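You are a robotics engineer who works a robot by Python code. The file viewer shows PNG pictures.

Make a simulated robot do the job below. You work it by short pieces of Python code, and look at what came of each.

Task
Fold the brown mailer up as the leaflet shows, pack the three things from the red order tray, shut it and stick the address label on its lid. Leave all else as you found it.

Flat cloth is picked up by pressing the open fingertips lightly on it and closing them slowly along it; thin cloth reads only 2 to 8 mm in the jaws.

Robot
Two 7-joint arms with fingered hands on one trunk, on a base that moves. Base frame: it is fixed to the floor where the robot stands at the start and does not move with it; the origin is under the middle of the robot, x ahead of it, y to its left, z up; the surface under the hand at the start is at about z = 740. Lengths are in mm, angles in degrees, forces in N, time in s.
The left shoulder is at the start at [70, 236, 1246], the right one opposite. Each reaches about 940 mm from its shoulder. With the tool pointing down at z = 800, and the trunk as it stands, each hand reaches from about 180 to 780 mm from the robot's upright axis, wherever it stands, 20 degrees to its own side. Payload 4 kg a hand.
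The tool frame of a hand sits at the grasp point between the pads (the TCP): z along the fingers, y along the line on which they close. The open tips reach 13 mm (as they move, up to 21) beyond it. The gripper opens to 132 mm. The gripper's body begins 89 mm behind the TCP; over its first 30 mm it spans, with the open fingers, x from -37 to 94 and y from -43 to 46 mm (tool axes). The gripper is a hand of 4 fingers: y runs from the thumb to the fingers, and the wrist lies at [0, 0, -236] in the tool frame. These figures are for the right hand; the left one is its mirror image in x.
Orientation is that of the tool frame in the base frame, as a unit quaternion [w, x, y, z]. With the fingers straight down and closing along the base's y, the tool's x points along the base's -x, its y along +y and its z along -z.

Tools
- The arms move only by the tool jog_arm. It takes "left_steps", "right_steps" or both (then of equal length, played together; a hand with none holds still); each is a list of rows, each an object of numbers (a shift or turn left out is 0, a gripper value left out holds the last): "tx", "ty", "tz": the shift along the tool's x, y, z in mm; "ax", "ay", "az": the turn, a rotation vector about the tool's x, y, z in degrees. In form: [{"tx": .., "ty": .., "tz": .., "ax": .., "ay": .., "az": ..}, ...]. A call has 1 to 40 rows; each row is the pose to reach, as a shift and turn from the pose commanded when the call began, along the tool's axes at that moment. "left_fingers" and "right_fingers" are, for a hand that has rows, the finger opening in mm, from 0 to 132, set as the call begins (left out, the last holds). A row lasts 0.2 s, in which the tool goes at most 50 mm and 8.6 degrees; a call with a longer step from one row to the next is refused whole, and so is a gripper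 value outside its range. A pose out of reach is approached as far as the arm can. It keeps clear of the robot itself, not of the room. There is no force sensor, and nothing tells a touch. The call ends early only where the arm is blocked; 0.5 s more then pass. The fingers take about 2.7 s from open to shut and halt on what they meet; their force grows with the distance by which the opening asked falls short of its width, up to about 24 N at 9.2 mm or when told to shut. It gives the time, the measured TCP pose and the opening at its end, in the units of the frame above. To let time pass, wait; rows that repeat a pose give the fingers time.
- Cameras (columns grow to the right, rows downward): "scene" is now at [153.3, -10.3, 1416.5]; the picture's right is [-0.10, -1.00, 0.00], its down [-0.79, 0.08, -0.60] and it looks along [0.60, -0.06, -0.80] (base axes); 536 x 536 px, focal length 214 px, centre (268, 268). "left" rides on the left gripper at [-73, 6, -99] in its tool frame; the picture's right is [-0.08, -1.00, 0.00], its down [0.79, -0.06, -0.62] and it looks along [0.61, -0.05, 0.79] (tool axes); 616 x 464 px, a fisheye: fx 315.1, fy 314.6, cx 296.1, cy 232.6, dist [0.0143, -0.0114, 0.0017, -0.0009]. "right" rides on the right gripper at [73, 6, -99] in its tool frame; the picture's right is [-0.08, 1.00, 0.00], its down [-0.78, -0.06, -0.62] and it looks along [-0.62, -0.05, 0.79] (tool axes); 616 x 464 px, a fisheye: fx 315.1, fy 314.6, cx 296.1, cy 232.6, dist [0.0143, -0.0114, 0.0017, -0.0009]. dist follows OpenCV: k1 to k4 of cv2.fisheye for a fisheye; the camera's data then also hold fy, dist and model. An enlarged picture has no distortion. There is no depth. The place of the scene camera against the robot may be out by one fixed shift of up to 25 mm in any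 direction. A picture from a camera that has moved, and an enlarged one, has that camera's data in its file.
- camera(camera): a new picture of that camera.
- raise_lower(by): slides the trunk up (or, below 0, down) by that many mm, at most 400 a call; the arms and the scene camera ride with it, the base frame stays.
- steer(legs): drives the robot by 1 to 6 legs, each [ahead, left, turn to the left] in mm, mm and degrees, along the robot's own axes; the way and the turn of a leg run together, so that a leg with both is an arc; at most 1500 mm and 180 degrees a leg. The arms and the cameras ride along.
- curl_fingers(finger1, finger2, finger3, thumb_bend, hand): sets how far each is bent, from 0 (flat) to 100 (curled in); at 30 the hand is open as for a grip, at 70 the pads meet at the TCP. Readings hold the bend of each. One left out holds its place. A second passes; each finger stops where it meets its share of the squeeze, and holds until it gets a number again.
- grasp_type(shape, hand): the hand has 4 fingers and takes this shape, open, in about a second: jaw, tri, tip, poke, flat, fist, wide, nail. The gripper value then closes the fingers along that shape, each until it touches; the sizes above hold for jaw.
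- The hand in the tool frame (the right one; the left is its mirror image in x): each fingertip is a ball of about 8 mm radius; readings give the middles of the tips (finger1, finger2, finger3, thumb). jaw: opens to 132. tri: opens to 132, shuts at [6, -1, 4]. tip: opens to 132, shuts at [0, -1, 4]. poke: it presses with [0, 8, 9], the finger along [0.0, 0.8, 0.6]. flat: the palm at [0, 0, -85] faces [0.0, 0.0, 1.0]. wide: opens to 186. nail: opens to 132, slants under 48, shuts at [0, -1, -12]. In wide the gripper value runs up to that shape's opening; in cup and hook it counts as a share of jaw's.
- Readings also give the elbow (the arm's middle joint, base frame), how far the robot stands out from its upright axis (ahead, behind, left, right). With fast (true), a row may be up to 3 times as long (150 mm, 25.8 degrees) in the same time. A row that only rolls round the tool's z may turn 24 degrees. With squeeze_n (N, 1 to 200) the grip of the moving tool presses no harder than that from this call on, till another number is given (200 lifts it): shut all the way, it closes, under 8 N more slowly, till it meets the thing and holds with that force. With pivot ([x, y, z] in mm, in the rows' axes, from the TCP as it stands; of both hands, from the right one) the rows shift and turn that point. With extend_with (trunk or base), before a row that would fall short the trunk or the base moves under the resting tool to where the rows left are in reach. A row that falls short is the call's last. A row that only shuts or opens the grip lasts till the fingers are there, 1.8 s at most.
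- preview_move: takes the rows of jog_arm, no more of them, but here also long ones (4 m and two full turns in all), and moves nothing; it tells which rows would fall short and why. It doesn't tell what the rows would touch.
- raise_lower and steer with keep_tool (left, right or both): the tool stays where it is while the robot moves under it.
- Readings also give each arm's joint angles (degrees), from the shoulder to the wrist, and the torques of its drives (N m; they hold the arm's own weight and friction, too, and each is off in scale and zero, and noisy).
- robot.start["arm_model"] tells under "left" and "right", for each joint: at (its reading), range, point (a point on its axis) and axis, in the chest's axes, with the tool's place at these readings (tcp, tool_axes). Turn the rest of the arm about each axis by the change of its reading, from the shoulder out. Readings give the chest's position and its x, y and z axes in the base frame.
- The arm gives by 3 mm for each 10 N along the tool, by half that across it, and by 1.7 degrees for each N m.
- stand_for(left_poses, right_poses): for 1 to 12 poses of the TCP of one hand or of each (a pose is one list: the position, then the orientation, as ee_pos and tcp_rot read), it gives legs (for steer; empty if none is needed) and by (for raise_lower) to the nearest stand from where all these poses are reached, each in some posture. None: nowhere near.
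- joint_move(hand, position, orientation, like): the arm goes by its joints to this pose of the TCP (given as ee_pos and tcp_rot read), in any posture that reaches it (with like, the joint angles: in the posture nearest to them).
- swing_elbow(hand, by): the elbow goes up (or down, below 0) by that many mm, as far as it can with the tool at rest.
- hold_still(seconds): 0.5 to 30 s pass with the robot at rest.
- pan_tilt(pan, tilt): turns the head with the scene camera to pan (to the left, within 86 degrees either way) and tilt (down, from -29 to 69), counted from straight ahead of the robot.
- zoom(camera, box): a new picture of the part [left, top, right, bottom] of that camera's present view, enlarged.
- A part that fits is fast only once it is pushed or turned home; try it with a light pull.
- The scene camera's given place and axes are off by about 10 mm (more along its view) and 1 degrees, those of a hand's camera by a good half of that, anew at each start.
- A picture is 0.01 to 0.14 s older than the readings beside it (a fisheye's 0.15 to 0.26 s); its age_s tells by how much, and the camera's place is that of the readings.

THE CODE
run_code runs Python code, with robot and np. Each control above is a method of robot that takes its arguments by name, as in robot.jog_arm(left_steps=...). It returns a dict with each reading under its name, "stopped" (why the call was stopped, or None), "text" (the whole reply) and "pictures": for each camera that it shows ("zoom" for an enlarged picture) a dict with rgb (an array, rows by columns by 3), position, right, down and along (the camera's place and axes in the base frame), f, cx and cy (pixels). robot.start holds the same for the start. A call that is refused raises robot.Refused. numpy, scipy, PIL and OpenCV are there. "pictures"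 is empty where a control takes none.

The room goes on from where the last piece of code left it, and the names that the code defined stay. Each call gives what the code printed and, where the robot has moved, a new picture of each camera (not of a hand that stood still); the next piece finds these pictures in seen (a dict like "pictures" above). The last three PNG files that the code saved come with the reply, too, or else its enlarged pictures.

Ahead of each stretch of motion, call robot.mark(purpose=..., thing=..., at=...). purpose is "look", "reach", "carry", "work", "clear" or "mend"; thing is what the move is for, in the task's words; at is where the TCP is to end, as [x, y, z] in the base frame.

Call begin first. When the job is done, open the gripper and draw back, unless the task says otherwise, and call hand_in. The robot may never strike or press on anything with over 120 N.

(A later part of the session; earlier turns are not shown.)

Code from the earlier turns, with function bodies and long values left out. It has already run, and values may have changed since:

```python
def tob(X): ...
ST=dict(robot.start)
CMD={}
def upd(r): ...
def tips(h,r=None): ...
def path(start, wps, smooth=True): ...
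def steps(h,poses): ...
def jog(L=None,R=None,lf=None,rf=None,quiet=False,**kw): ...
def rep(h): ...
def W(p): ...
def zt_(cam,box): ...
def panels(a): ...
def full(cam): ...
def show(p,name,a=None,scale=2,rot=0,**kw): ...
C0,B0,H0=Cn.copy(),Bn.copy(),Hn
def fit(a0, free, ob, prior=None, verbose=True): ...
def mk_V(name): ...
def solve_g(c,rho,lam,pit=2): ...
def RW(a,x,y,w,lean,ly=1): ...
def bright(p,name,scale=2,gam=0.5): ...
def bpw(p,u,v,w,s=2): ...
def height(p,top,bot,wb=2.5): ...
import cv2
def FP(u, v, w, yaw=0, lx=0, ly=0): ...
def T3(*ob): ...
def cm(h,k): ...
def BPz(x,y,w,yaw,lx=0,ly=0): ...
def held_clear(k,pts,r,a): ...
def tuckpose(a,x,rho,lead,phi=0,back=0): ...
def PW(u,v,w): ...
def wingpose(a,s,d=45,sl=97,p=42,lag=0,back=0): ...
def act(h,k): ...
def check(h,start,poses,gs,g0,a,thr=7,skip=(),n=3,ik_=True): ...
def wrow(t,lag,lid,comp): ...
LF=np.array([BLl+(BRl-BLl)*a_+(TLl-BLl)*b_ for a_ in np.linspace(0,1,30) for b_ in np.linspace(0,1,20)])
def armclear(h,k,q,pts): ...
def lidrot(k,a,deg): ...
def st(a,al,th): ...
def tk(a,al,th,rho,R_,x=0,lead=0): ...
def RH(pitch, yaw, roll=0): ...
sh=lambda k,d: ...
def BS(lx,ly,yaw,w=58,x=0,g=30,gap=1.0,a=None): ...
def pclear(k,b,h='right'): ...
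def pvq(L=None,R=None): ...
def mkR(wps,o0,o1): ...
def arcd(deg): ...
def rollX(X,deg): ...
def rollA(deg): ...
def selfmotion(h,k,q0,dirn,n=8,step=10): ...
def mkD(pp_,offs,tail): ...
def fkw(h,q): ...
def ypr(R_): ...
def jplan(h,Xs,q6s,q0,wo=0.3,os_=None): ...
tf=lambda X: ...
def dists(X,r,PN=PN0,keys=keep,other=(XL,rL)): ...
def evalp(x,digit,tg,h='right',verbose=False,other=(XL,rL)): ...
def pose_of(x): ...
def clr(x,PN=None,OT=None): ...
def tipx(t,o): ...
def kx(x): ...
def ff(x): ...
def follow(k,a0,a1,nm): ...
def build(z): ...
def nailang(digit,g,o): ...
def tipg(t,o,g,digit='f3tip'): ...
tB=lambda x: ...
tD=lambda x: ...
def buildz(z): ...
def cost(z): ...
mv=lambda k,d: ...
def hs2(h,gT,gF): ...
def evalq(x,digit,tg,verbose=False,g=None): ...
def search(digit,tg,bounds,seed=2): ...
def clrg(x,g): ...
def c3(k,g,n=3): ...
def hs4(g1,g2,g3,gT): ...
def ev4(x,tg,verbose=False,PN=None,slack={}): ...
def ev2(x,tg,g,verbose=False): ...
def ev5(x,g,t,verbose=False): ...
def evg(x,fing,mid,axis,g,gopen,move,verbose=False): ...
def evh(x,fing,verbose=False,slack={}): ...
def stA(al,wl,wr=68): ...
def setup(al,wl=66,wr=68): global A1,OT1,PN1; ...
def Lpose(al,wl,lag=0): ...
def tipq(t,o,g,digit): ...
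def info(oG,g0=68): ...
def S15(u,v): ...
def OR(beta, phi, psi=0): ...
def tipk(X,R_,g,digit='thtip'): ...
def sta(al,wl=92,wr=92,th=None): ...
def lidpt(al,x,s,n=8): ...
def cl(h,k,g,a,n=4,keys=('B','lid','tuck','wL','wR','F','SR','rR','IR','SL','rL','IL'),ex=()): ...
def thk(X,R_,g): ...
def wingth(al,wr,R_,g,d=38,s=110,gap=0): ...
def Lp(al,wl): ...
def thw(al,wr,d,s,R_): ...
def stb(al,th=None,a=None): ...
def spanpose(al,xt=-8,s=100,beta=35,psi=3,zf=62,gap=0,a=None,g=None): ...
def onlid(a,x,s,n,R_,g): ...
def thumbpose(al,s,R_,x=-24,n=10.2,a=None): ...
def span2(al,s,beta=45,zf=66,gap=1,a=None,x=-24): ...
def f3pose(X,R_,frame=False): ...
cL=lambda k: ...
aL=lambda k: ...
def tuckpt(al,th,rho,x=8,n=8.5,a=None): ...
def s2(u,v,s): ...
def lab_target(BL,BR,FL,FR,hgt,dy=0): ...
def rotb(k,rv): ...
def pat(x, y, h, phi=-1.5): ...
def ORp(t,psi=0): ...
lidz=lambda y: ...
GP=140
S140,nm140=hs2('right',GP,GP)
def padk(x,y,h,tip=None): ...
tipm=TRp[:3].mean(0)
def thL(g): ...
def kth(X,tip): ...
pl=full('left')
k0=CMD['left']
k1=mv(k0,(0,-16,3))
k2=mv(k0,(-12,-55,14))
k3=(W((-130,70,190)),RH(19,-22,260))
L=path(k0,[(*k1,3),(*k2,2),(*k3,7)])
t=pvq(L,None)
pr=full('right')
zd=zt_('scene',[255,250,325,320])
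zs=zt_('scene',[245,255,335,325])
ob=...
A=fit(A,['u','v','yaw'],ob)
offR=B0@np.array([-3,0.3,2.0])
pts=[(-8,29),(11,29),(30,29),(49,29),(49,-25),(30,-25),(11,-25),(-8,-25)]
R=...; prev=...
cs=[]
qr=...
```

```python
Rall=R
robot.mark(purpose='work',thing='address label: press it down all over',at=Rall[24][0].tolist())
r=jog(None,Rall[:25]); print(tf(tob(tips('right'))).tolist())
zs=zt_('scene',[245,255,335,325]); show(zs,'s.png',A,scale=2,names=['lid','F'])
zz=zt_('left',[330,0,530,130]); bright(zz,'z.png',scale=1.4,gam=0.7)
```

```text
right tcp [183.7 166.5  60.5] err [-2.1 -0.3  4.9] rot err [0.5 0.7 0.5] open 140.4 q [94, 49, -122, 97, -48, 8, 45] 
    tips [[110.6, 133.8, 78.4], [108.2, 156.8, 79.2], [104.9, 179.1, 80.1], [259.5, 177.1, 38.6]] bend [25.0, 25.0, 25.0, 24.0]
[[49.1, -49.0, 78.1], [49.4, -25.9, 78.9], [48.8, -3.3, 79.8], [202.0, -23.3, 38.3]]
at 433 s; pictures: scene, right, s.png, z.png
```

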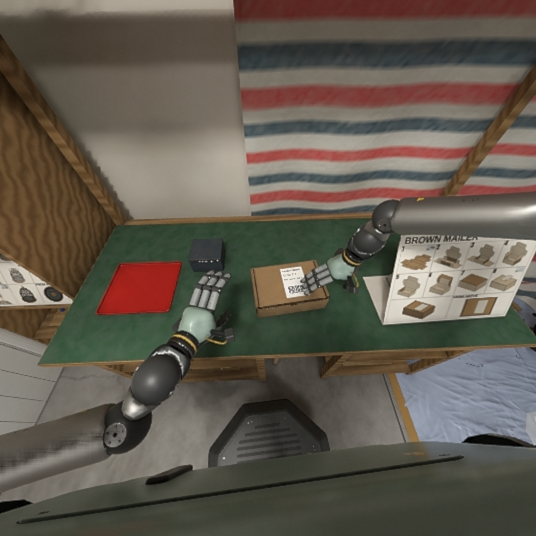

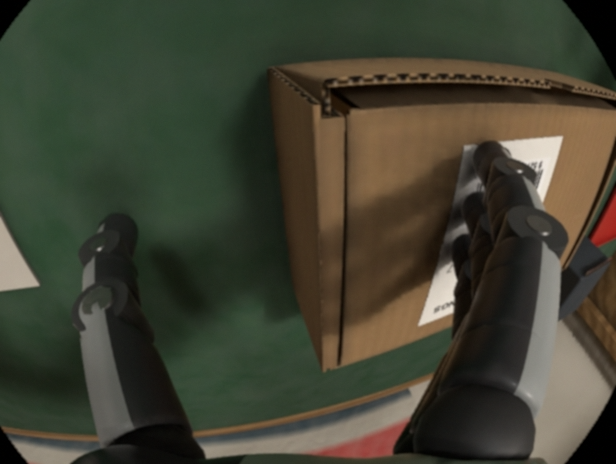

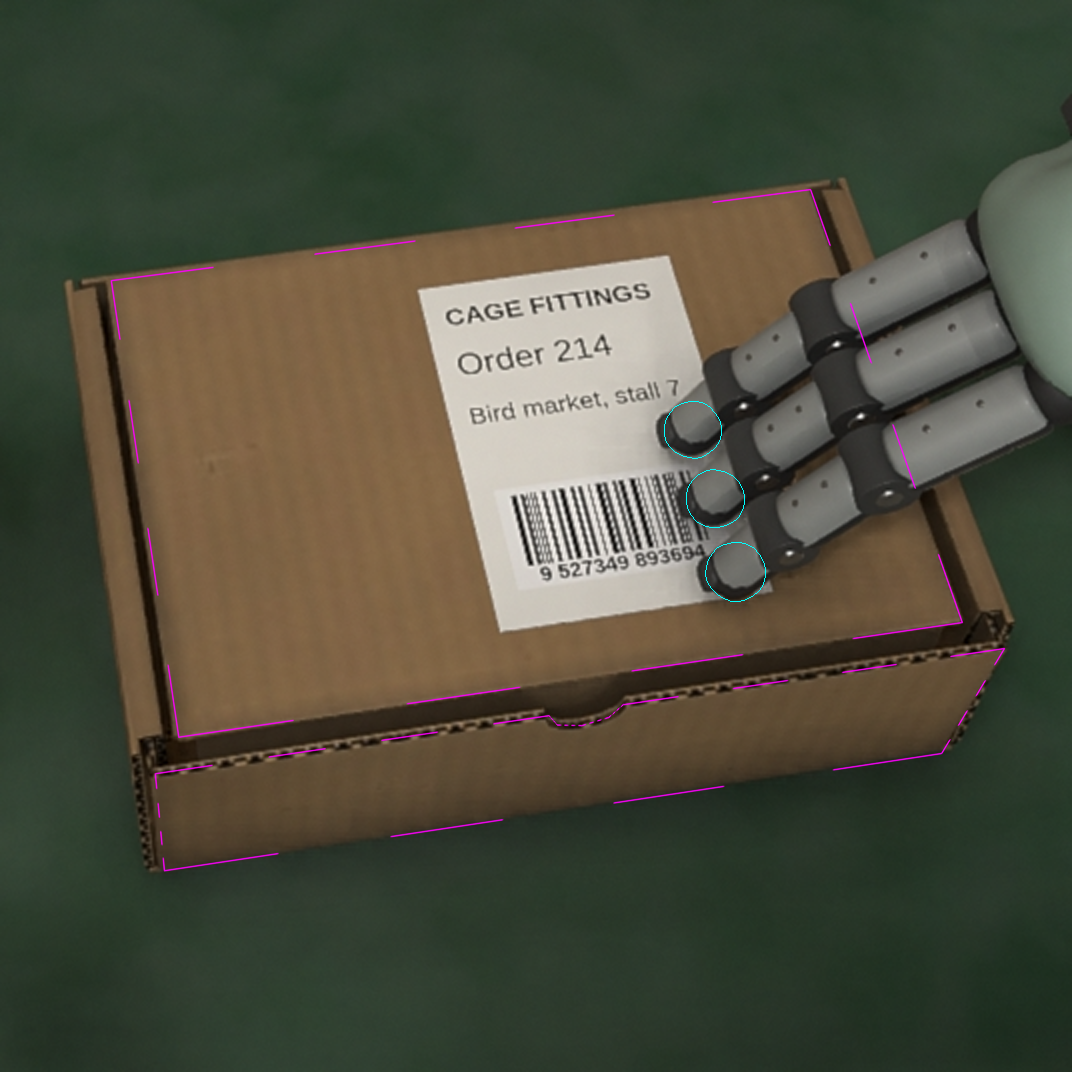

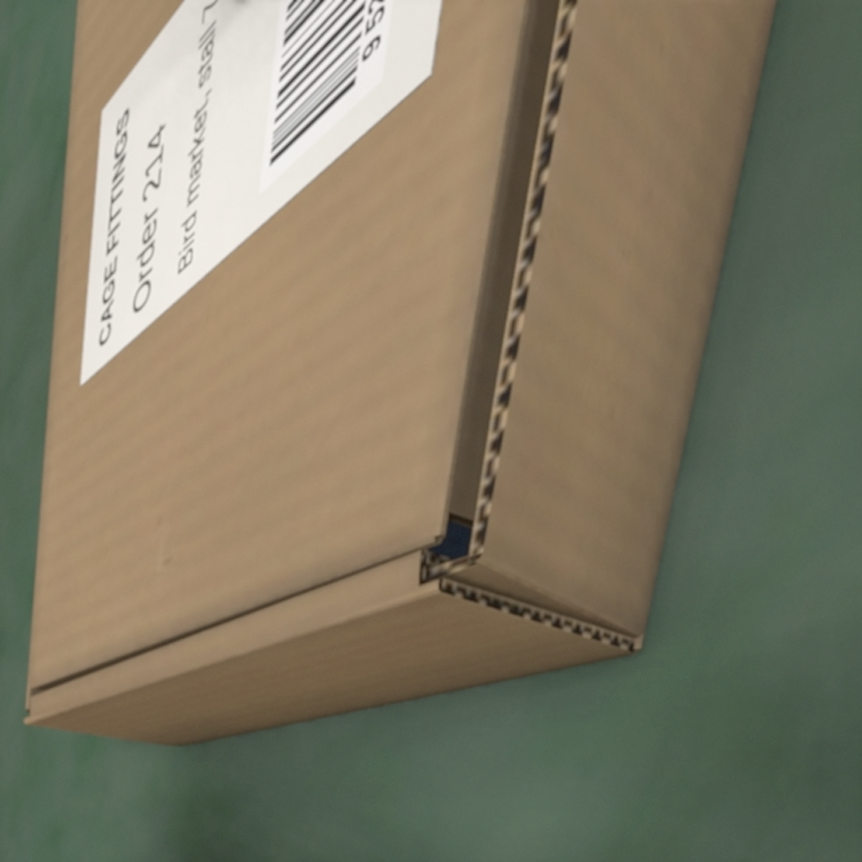

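```python
R=[]; prev=(49,-25)
for x,y in [(28.5,-24),(9.5,-24),(-9.5,-24)]:
    R+=[padk(prev[0],prev[1],5,tipm),padk((prev[0]+2*x)/3,(prev[1]+2*y)/3,10,tipm),padk(x,y,4,tipm),padk(x,y,-9.5,tipm),padk(x,y,-9.5,tipm)]; prev=(x,y)
robot.mark(purpose='work',thing='address label: press it down all over',at=R[-1][0].tolist())
r=jog(None,R)
k1=padk(-9.5,-24,14,tipm); k2=padk(20,0,85,tipm); k3=padk(85,55,165,tipm)
R=path(CMD['right'],[(*k1,2),(*k2,3),(*k3,4)]); qr=ST['right_joint angles']; cs=[]
for k in R:
    qr,c1,c2,_,_=armclear('right',k,qr,LF); cs.append((c1,c2,cl('right',(k[0]+offR,k[1]),GP,A,1)[0][0]))
t=pvq(None,R); print(steps('right',R),cs,t); assert 'every row' in t and min(min(c[:2]) for c in cs)>40
robot.mark(purpose='clear',thing='mailer',at=R[-1][0].tolist())
r=jog(None,R)
zs=zt_('scene',[245,255,335,325]); show(zs,'s.png',scale=2)
zz=zt_('left',[330,0,530,130]); bright(zz,'z.png',scale=1.4,gam=0.7)
pr=full('right'); show(pr,'r.png',scale=2)
```

```text
right tcp [123.2 160.9  60.5] err [-4.3 -0.1  5.3] rot err [0.6 1.  0.5] open 140.5 q [92, 43, -119, 99, -48, 5, 51] 
    tips [[49.4, 127.1, 79.4], [47.9, 151.2, 79.6], [44.9, 173.0, 80.9], [198.9, 171.6, 38.2]] bend [25.0, 25.0, 25.0, 24.0]
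(np.float64(31.4), np.float64(0.0)) [(99, 121, 1), (105, 125, 14), (111, 125, 18), (118, 120, 39), (124, 118, 66), (132, 114, 90), (141, 105, 101), (152, 97, 114), (165, 92, 128)] every row is in reach
right tcp [208.  247.5 235.9] err [-4.2 -2.9  4.1] rot err [ 0.4 -0.1  0.3] open 139.0 q [111, 44, -119, 85, -66, 27, 39] 
    tips [[135.2, 214.0, 252.1], [132.6, 237.9, 252.2], [130.3, 261.2, 254.1], [283.0, 257.2, 213.9]] bend [27.0, 27.0, 27.0, 26.0]
at 438 s; pictures: scene, right, s.png, z.png, r.png
```

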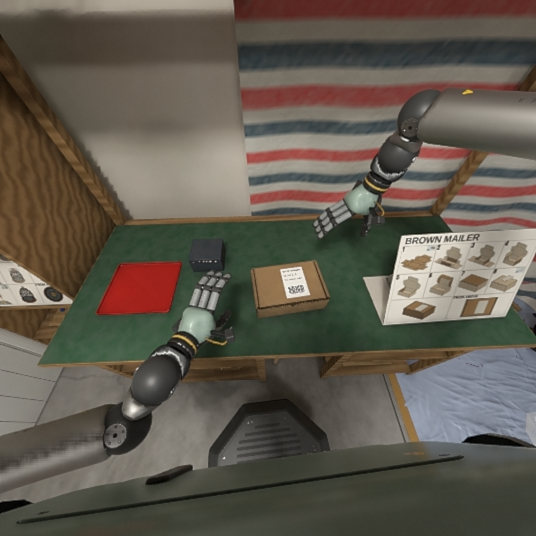

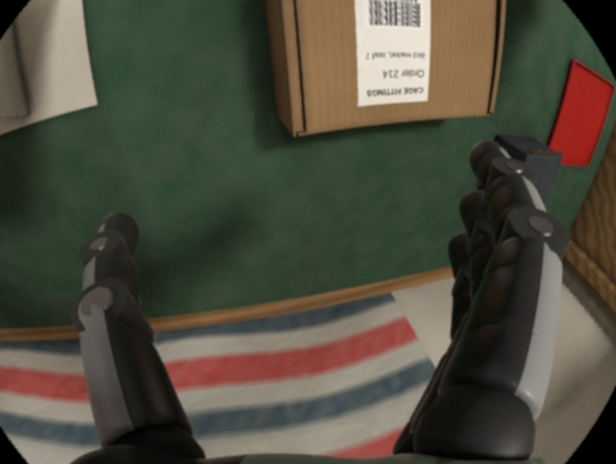

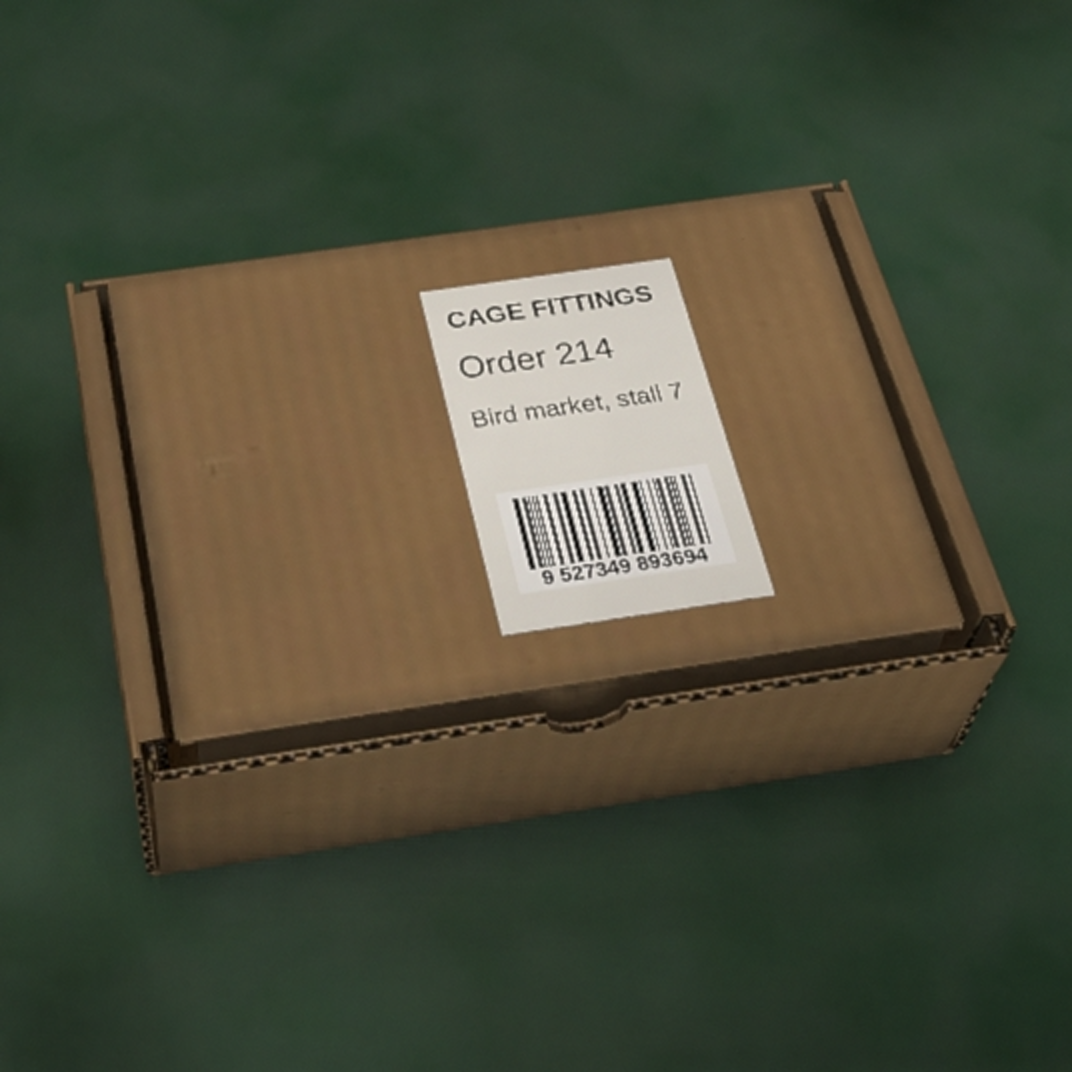

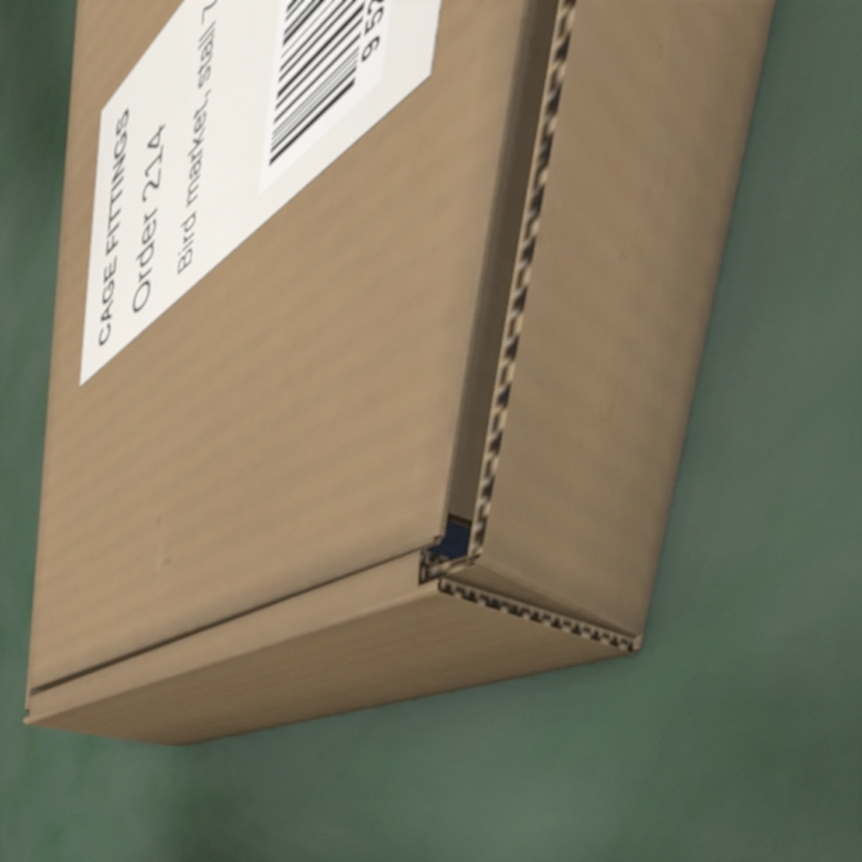

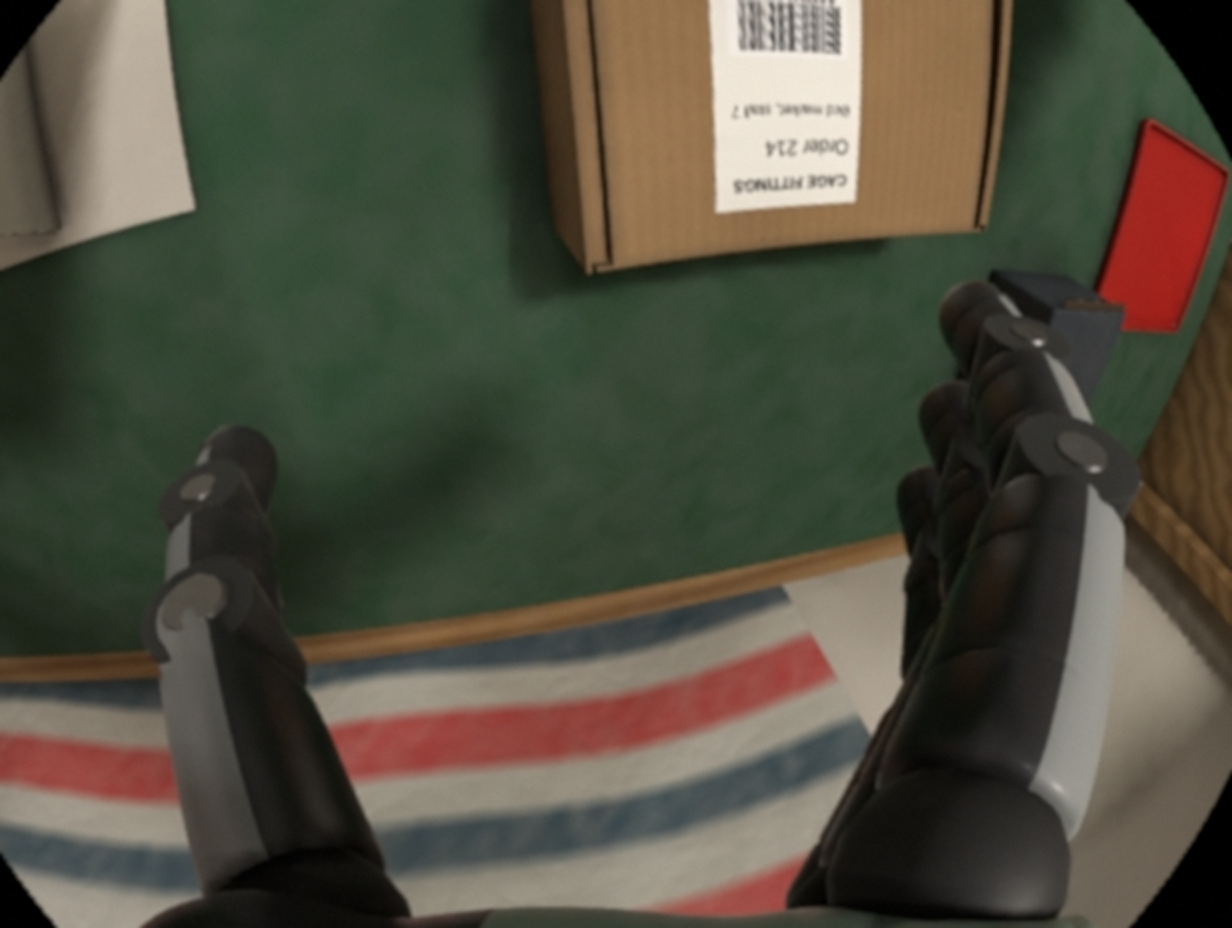

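```python
before=zs['rgb'].astype(float)
r=upd(robot.hold_still(seconds=4))
zs=zt_('scene',[245,255,335,325]); 
f=lambda a:cv2.GaussianBlur(cv2.cvtColor(a.astype(np.uint8),cv2.COLOR_RGB2GRAY).astype(np.float32),(0,0),1.2)
print('shift px',cv2.phaseCorrelate(f(before),f(zs['rgb']))[0],'max diff',np.abs(f(before)-f(zs['rgb'])).max().round(1))
ob=[(zs,2,'F',-114.5,-150.5,155,777),(zs,2,'floor',-114.5,-76,158,873),(zs,2,'F',114.5,-150.5,1005,649),(zs,2,'floor',114.5,-76,947,753),(zs,2,'lid',-107,300,175,742),(zs,2,'lid',107,300,961,627),(zs,2,'B',-114.5,151,82,284),(zs,2,'B',114.5,151,838,184)]
A=fit(A,['u','v','yaw','lid','F','B'],ob,prior={'F':3,'B':3}); print('alpha',round(180-A['B']-A['lid'],1))
C=np.array([tf(bpw(zs,u,v,w)) for u,v,w in [(420,292,78.3),(670,258,78.3),(775,595,75),(502,635,75)]]); print(C.tolist(),C.mean(0))
p=full('scene'); show(p,'all.png',scale=2)
print('leaflet bottom left',bpw(p,383,324,0,1).round(),'dispenser',bpw(p,224,269,0,1).round(),'tray',bpw(p,168,312,15,1).round())
z1=zt_('left',[335,0,445,70]); bright(z1,'z1.png',scale=1.6,gam=0.9)
z2=zt_('scene',[282,285,317,305]); bright(z2,'z2.png',scale=1.6,gam=0.9)
```

```text
shift px (0.21051424949263264, -0.042587105216739474) max diff 9.9
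{'u': 55.6, 'v': 177.0, 'yaw': 6.8, 'lid': 94.3, 'F': 85.4, 'B': 88.1} res [0.3, 1.8, 0.4, 1.8, 1.0, 0.5, 1.0, 1.7]
alpha -2.4
[[-17.4, 58.6, 78.0], [58.3, 58.8, 78.0], [58.9, -55.2, 74.7], [-16.9, -55.3, 74.7]] [20.725  1.725 76.35 ]
leaflet bottom left [363.  51.   0.] dispenser [-185.  303.    0.] tray [-356.  118.   15.]
at 442 s; pictures: scene, all.png, z1.png, z2.png
```

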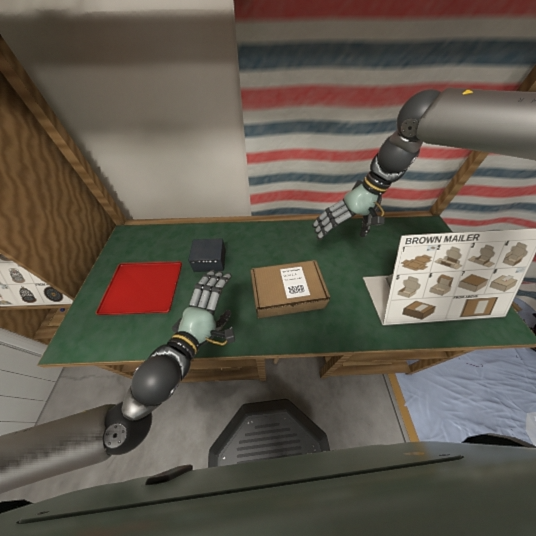

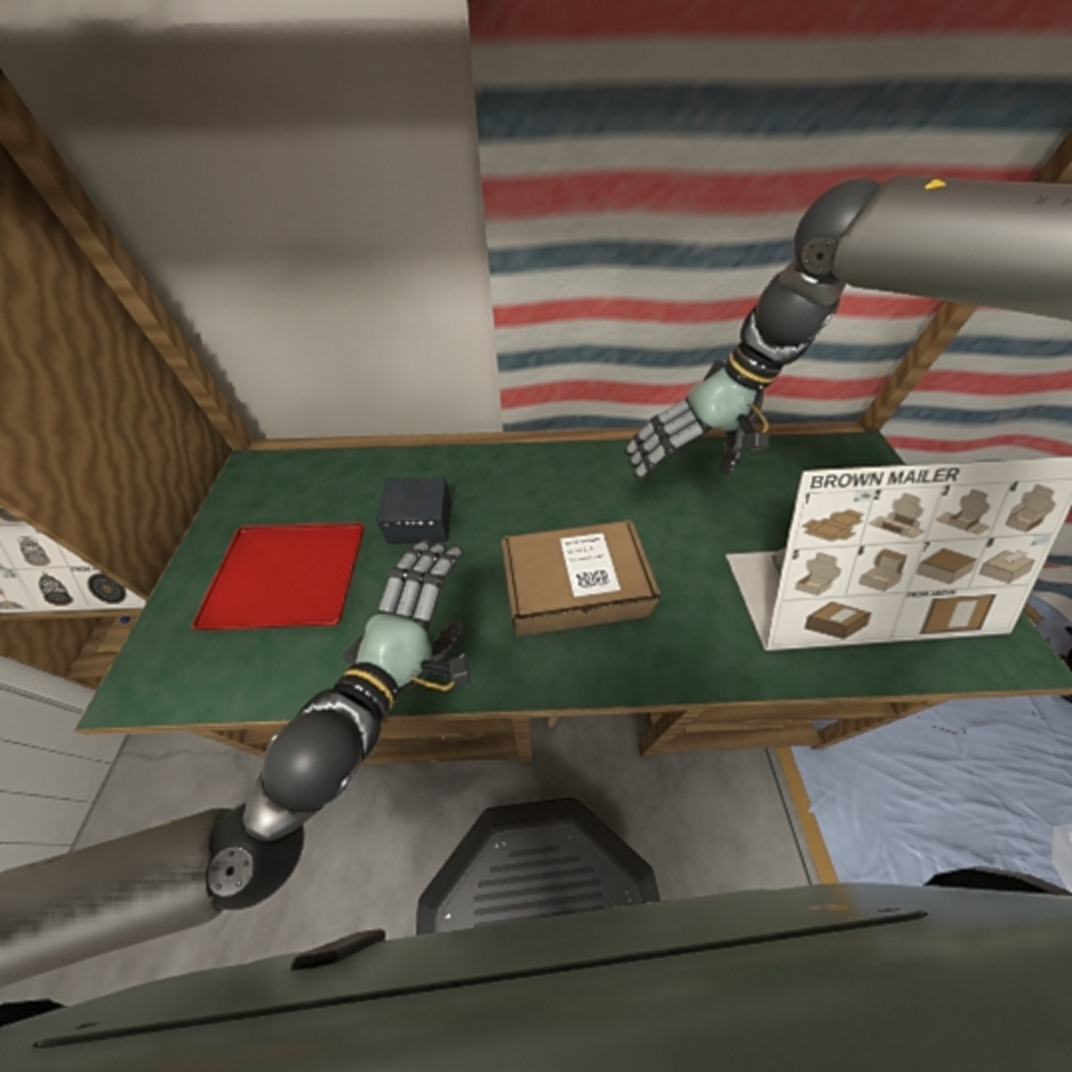

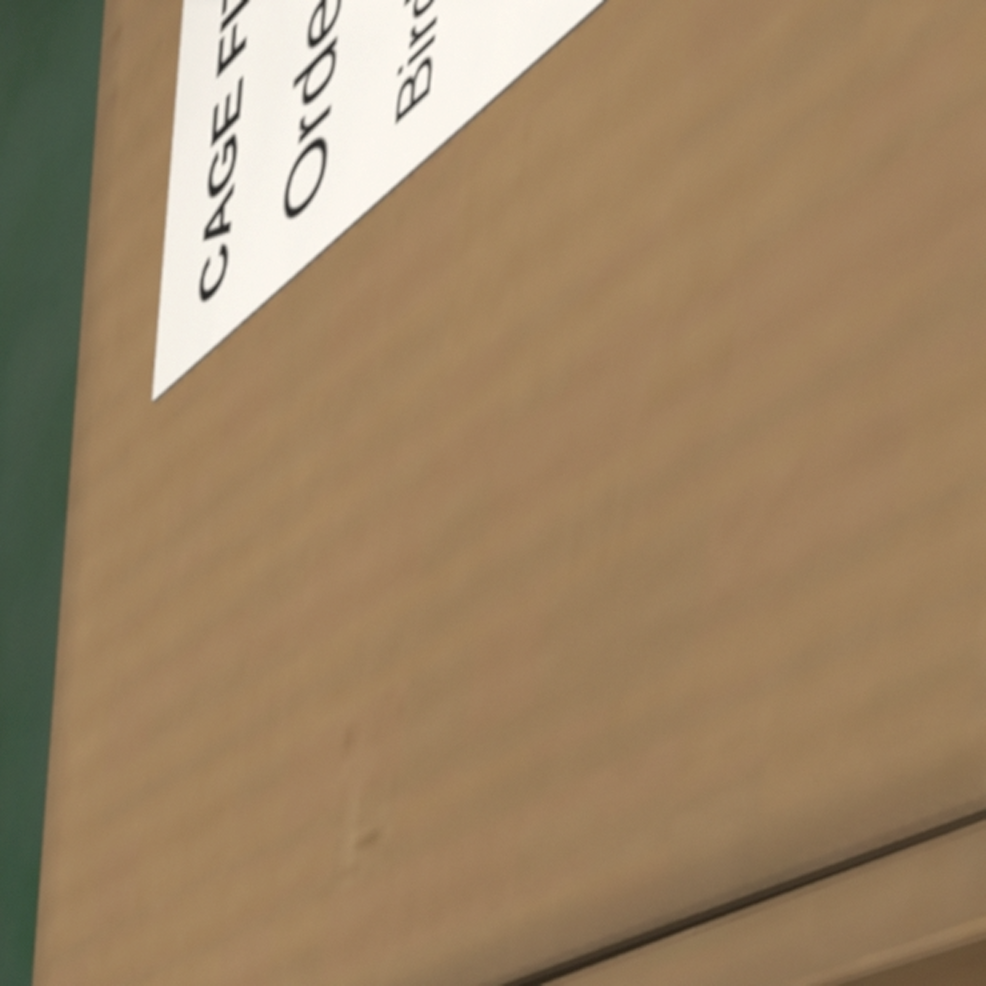

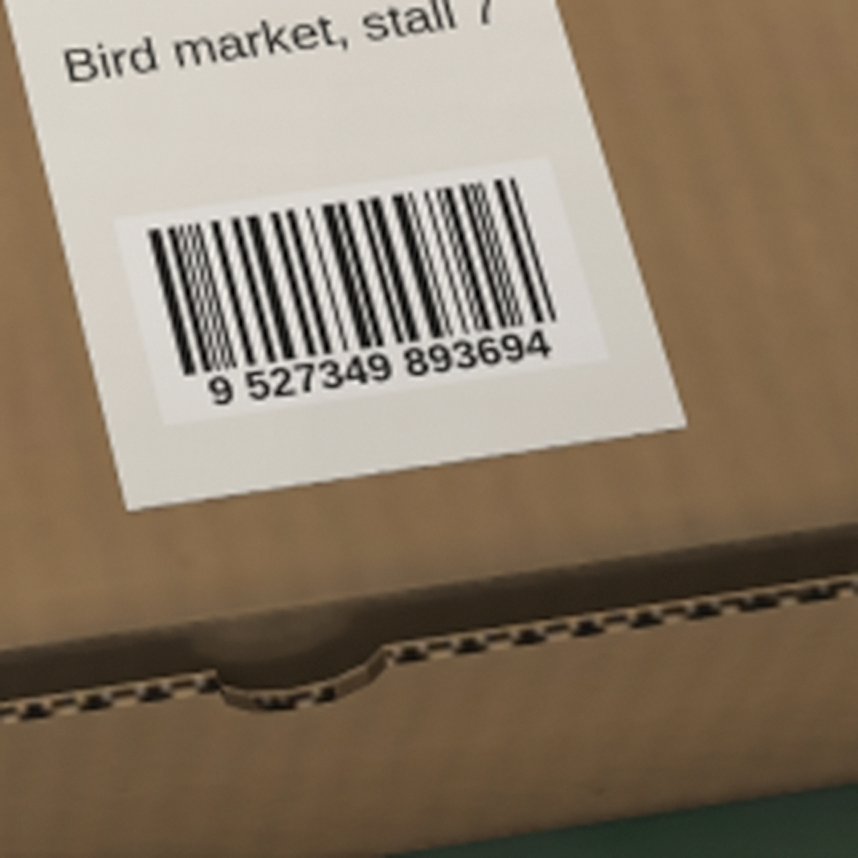

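Request:
hand_in()

```text
Handed in.
```

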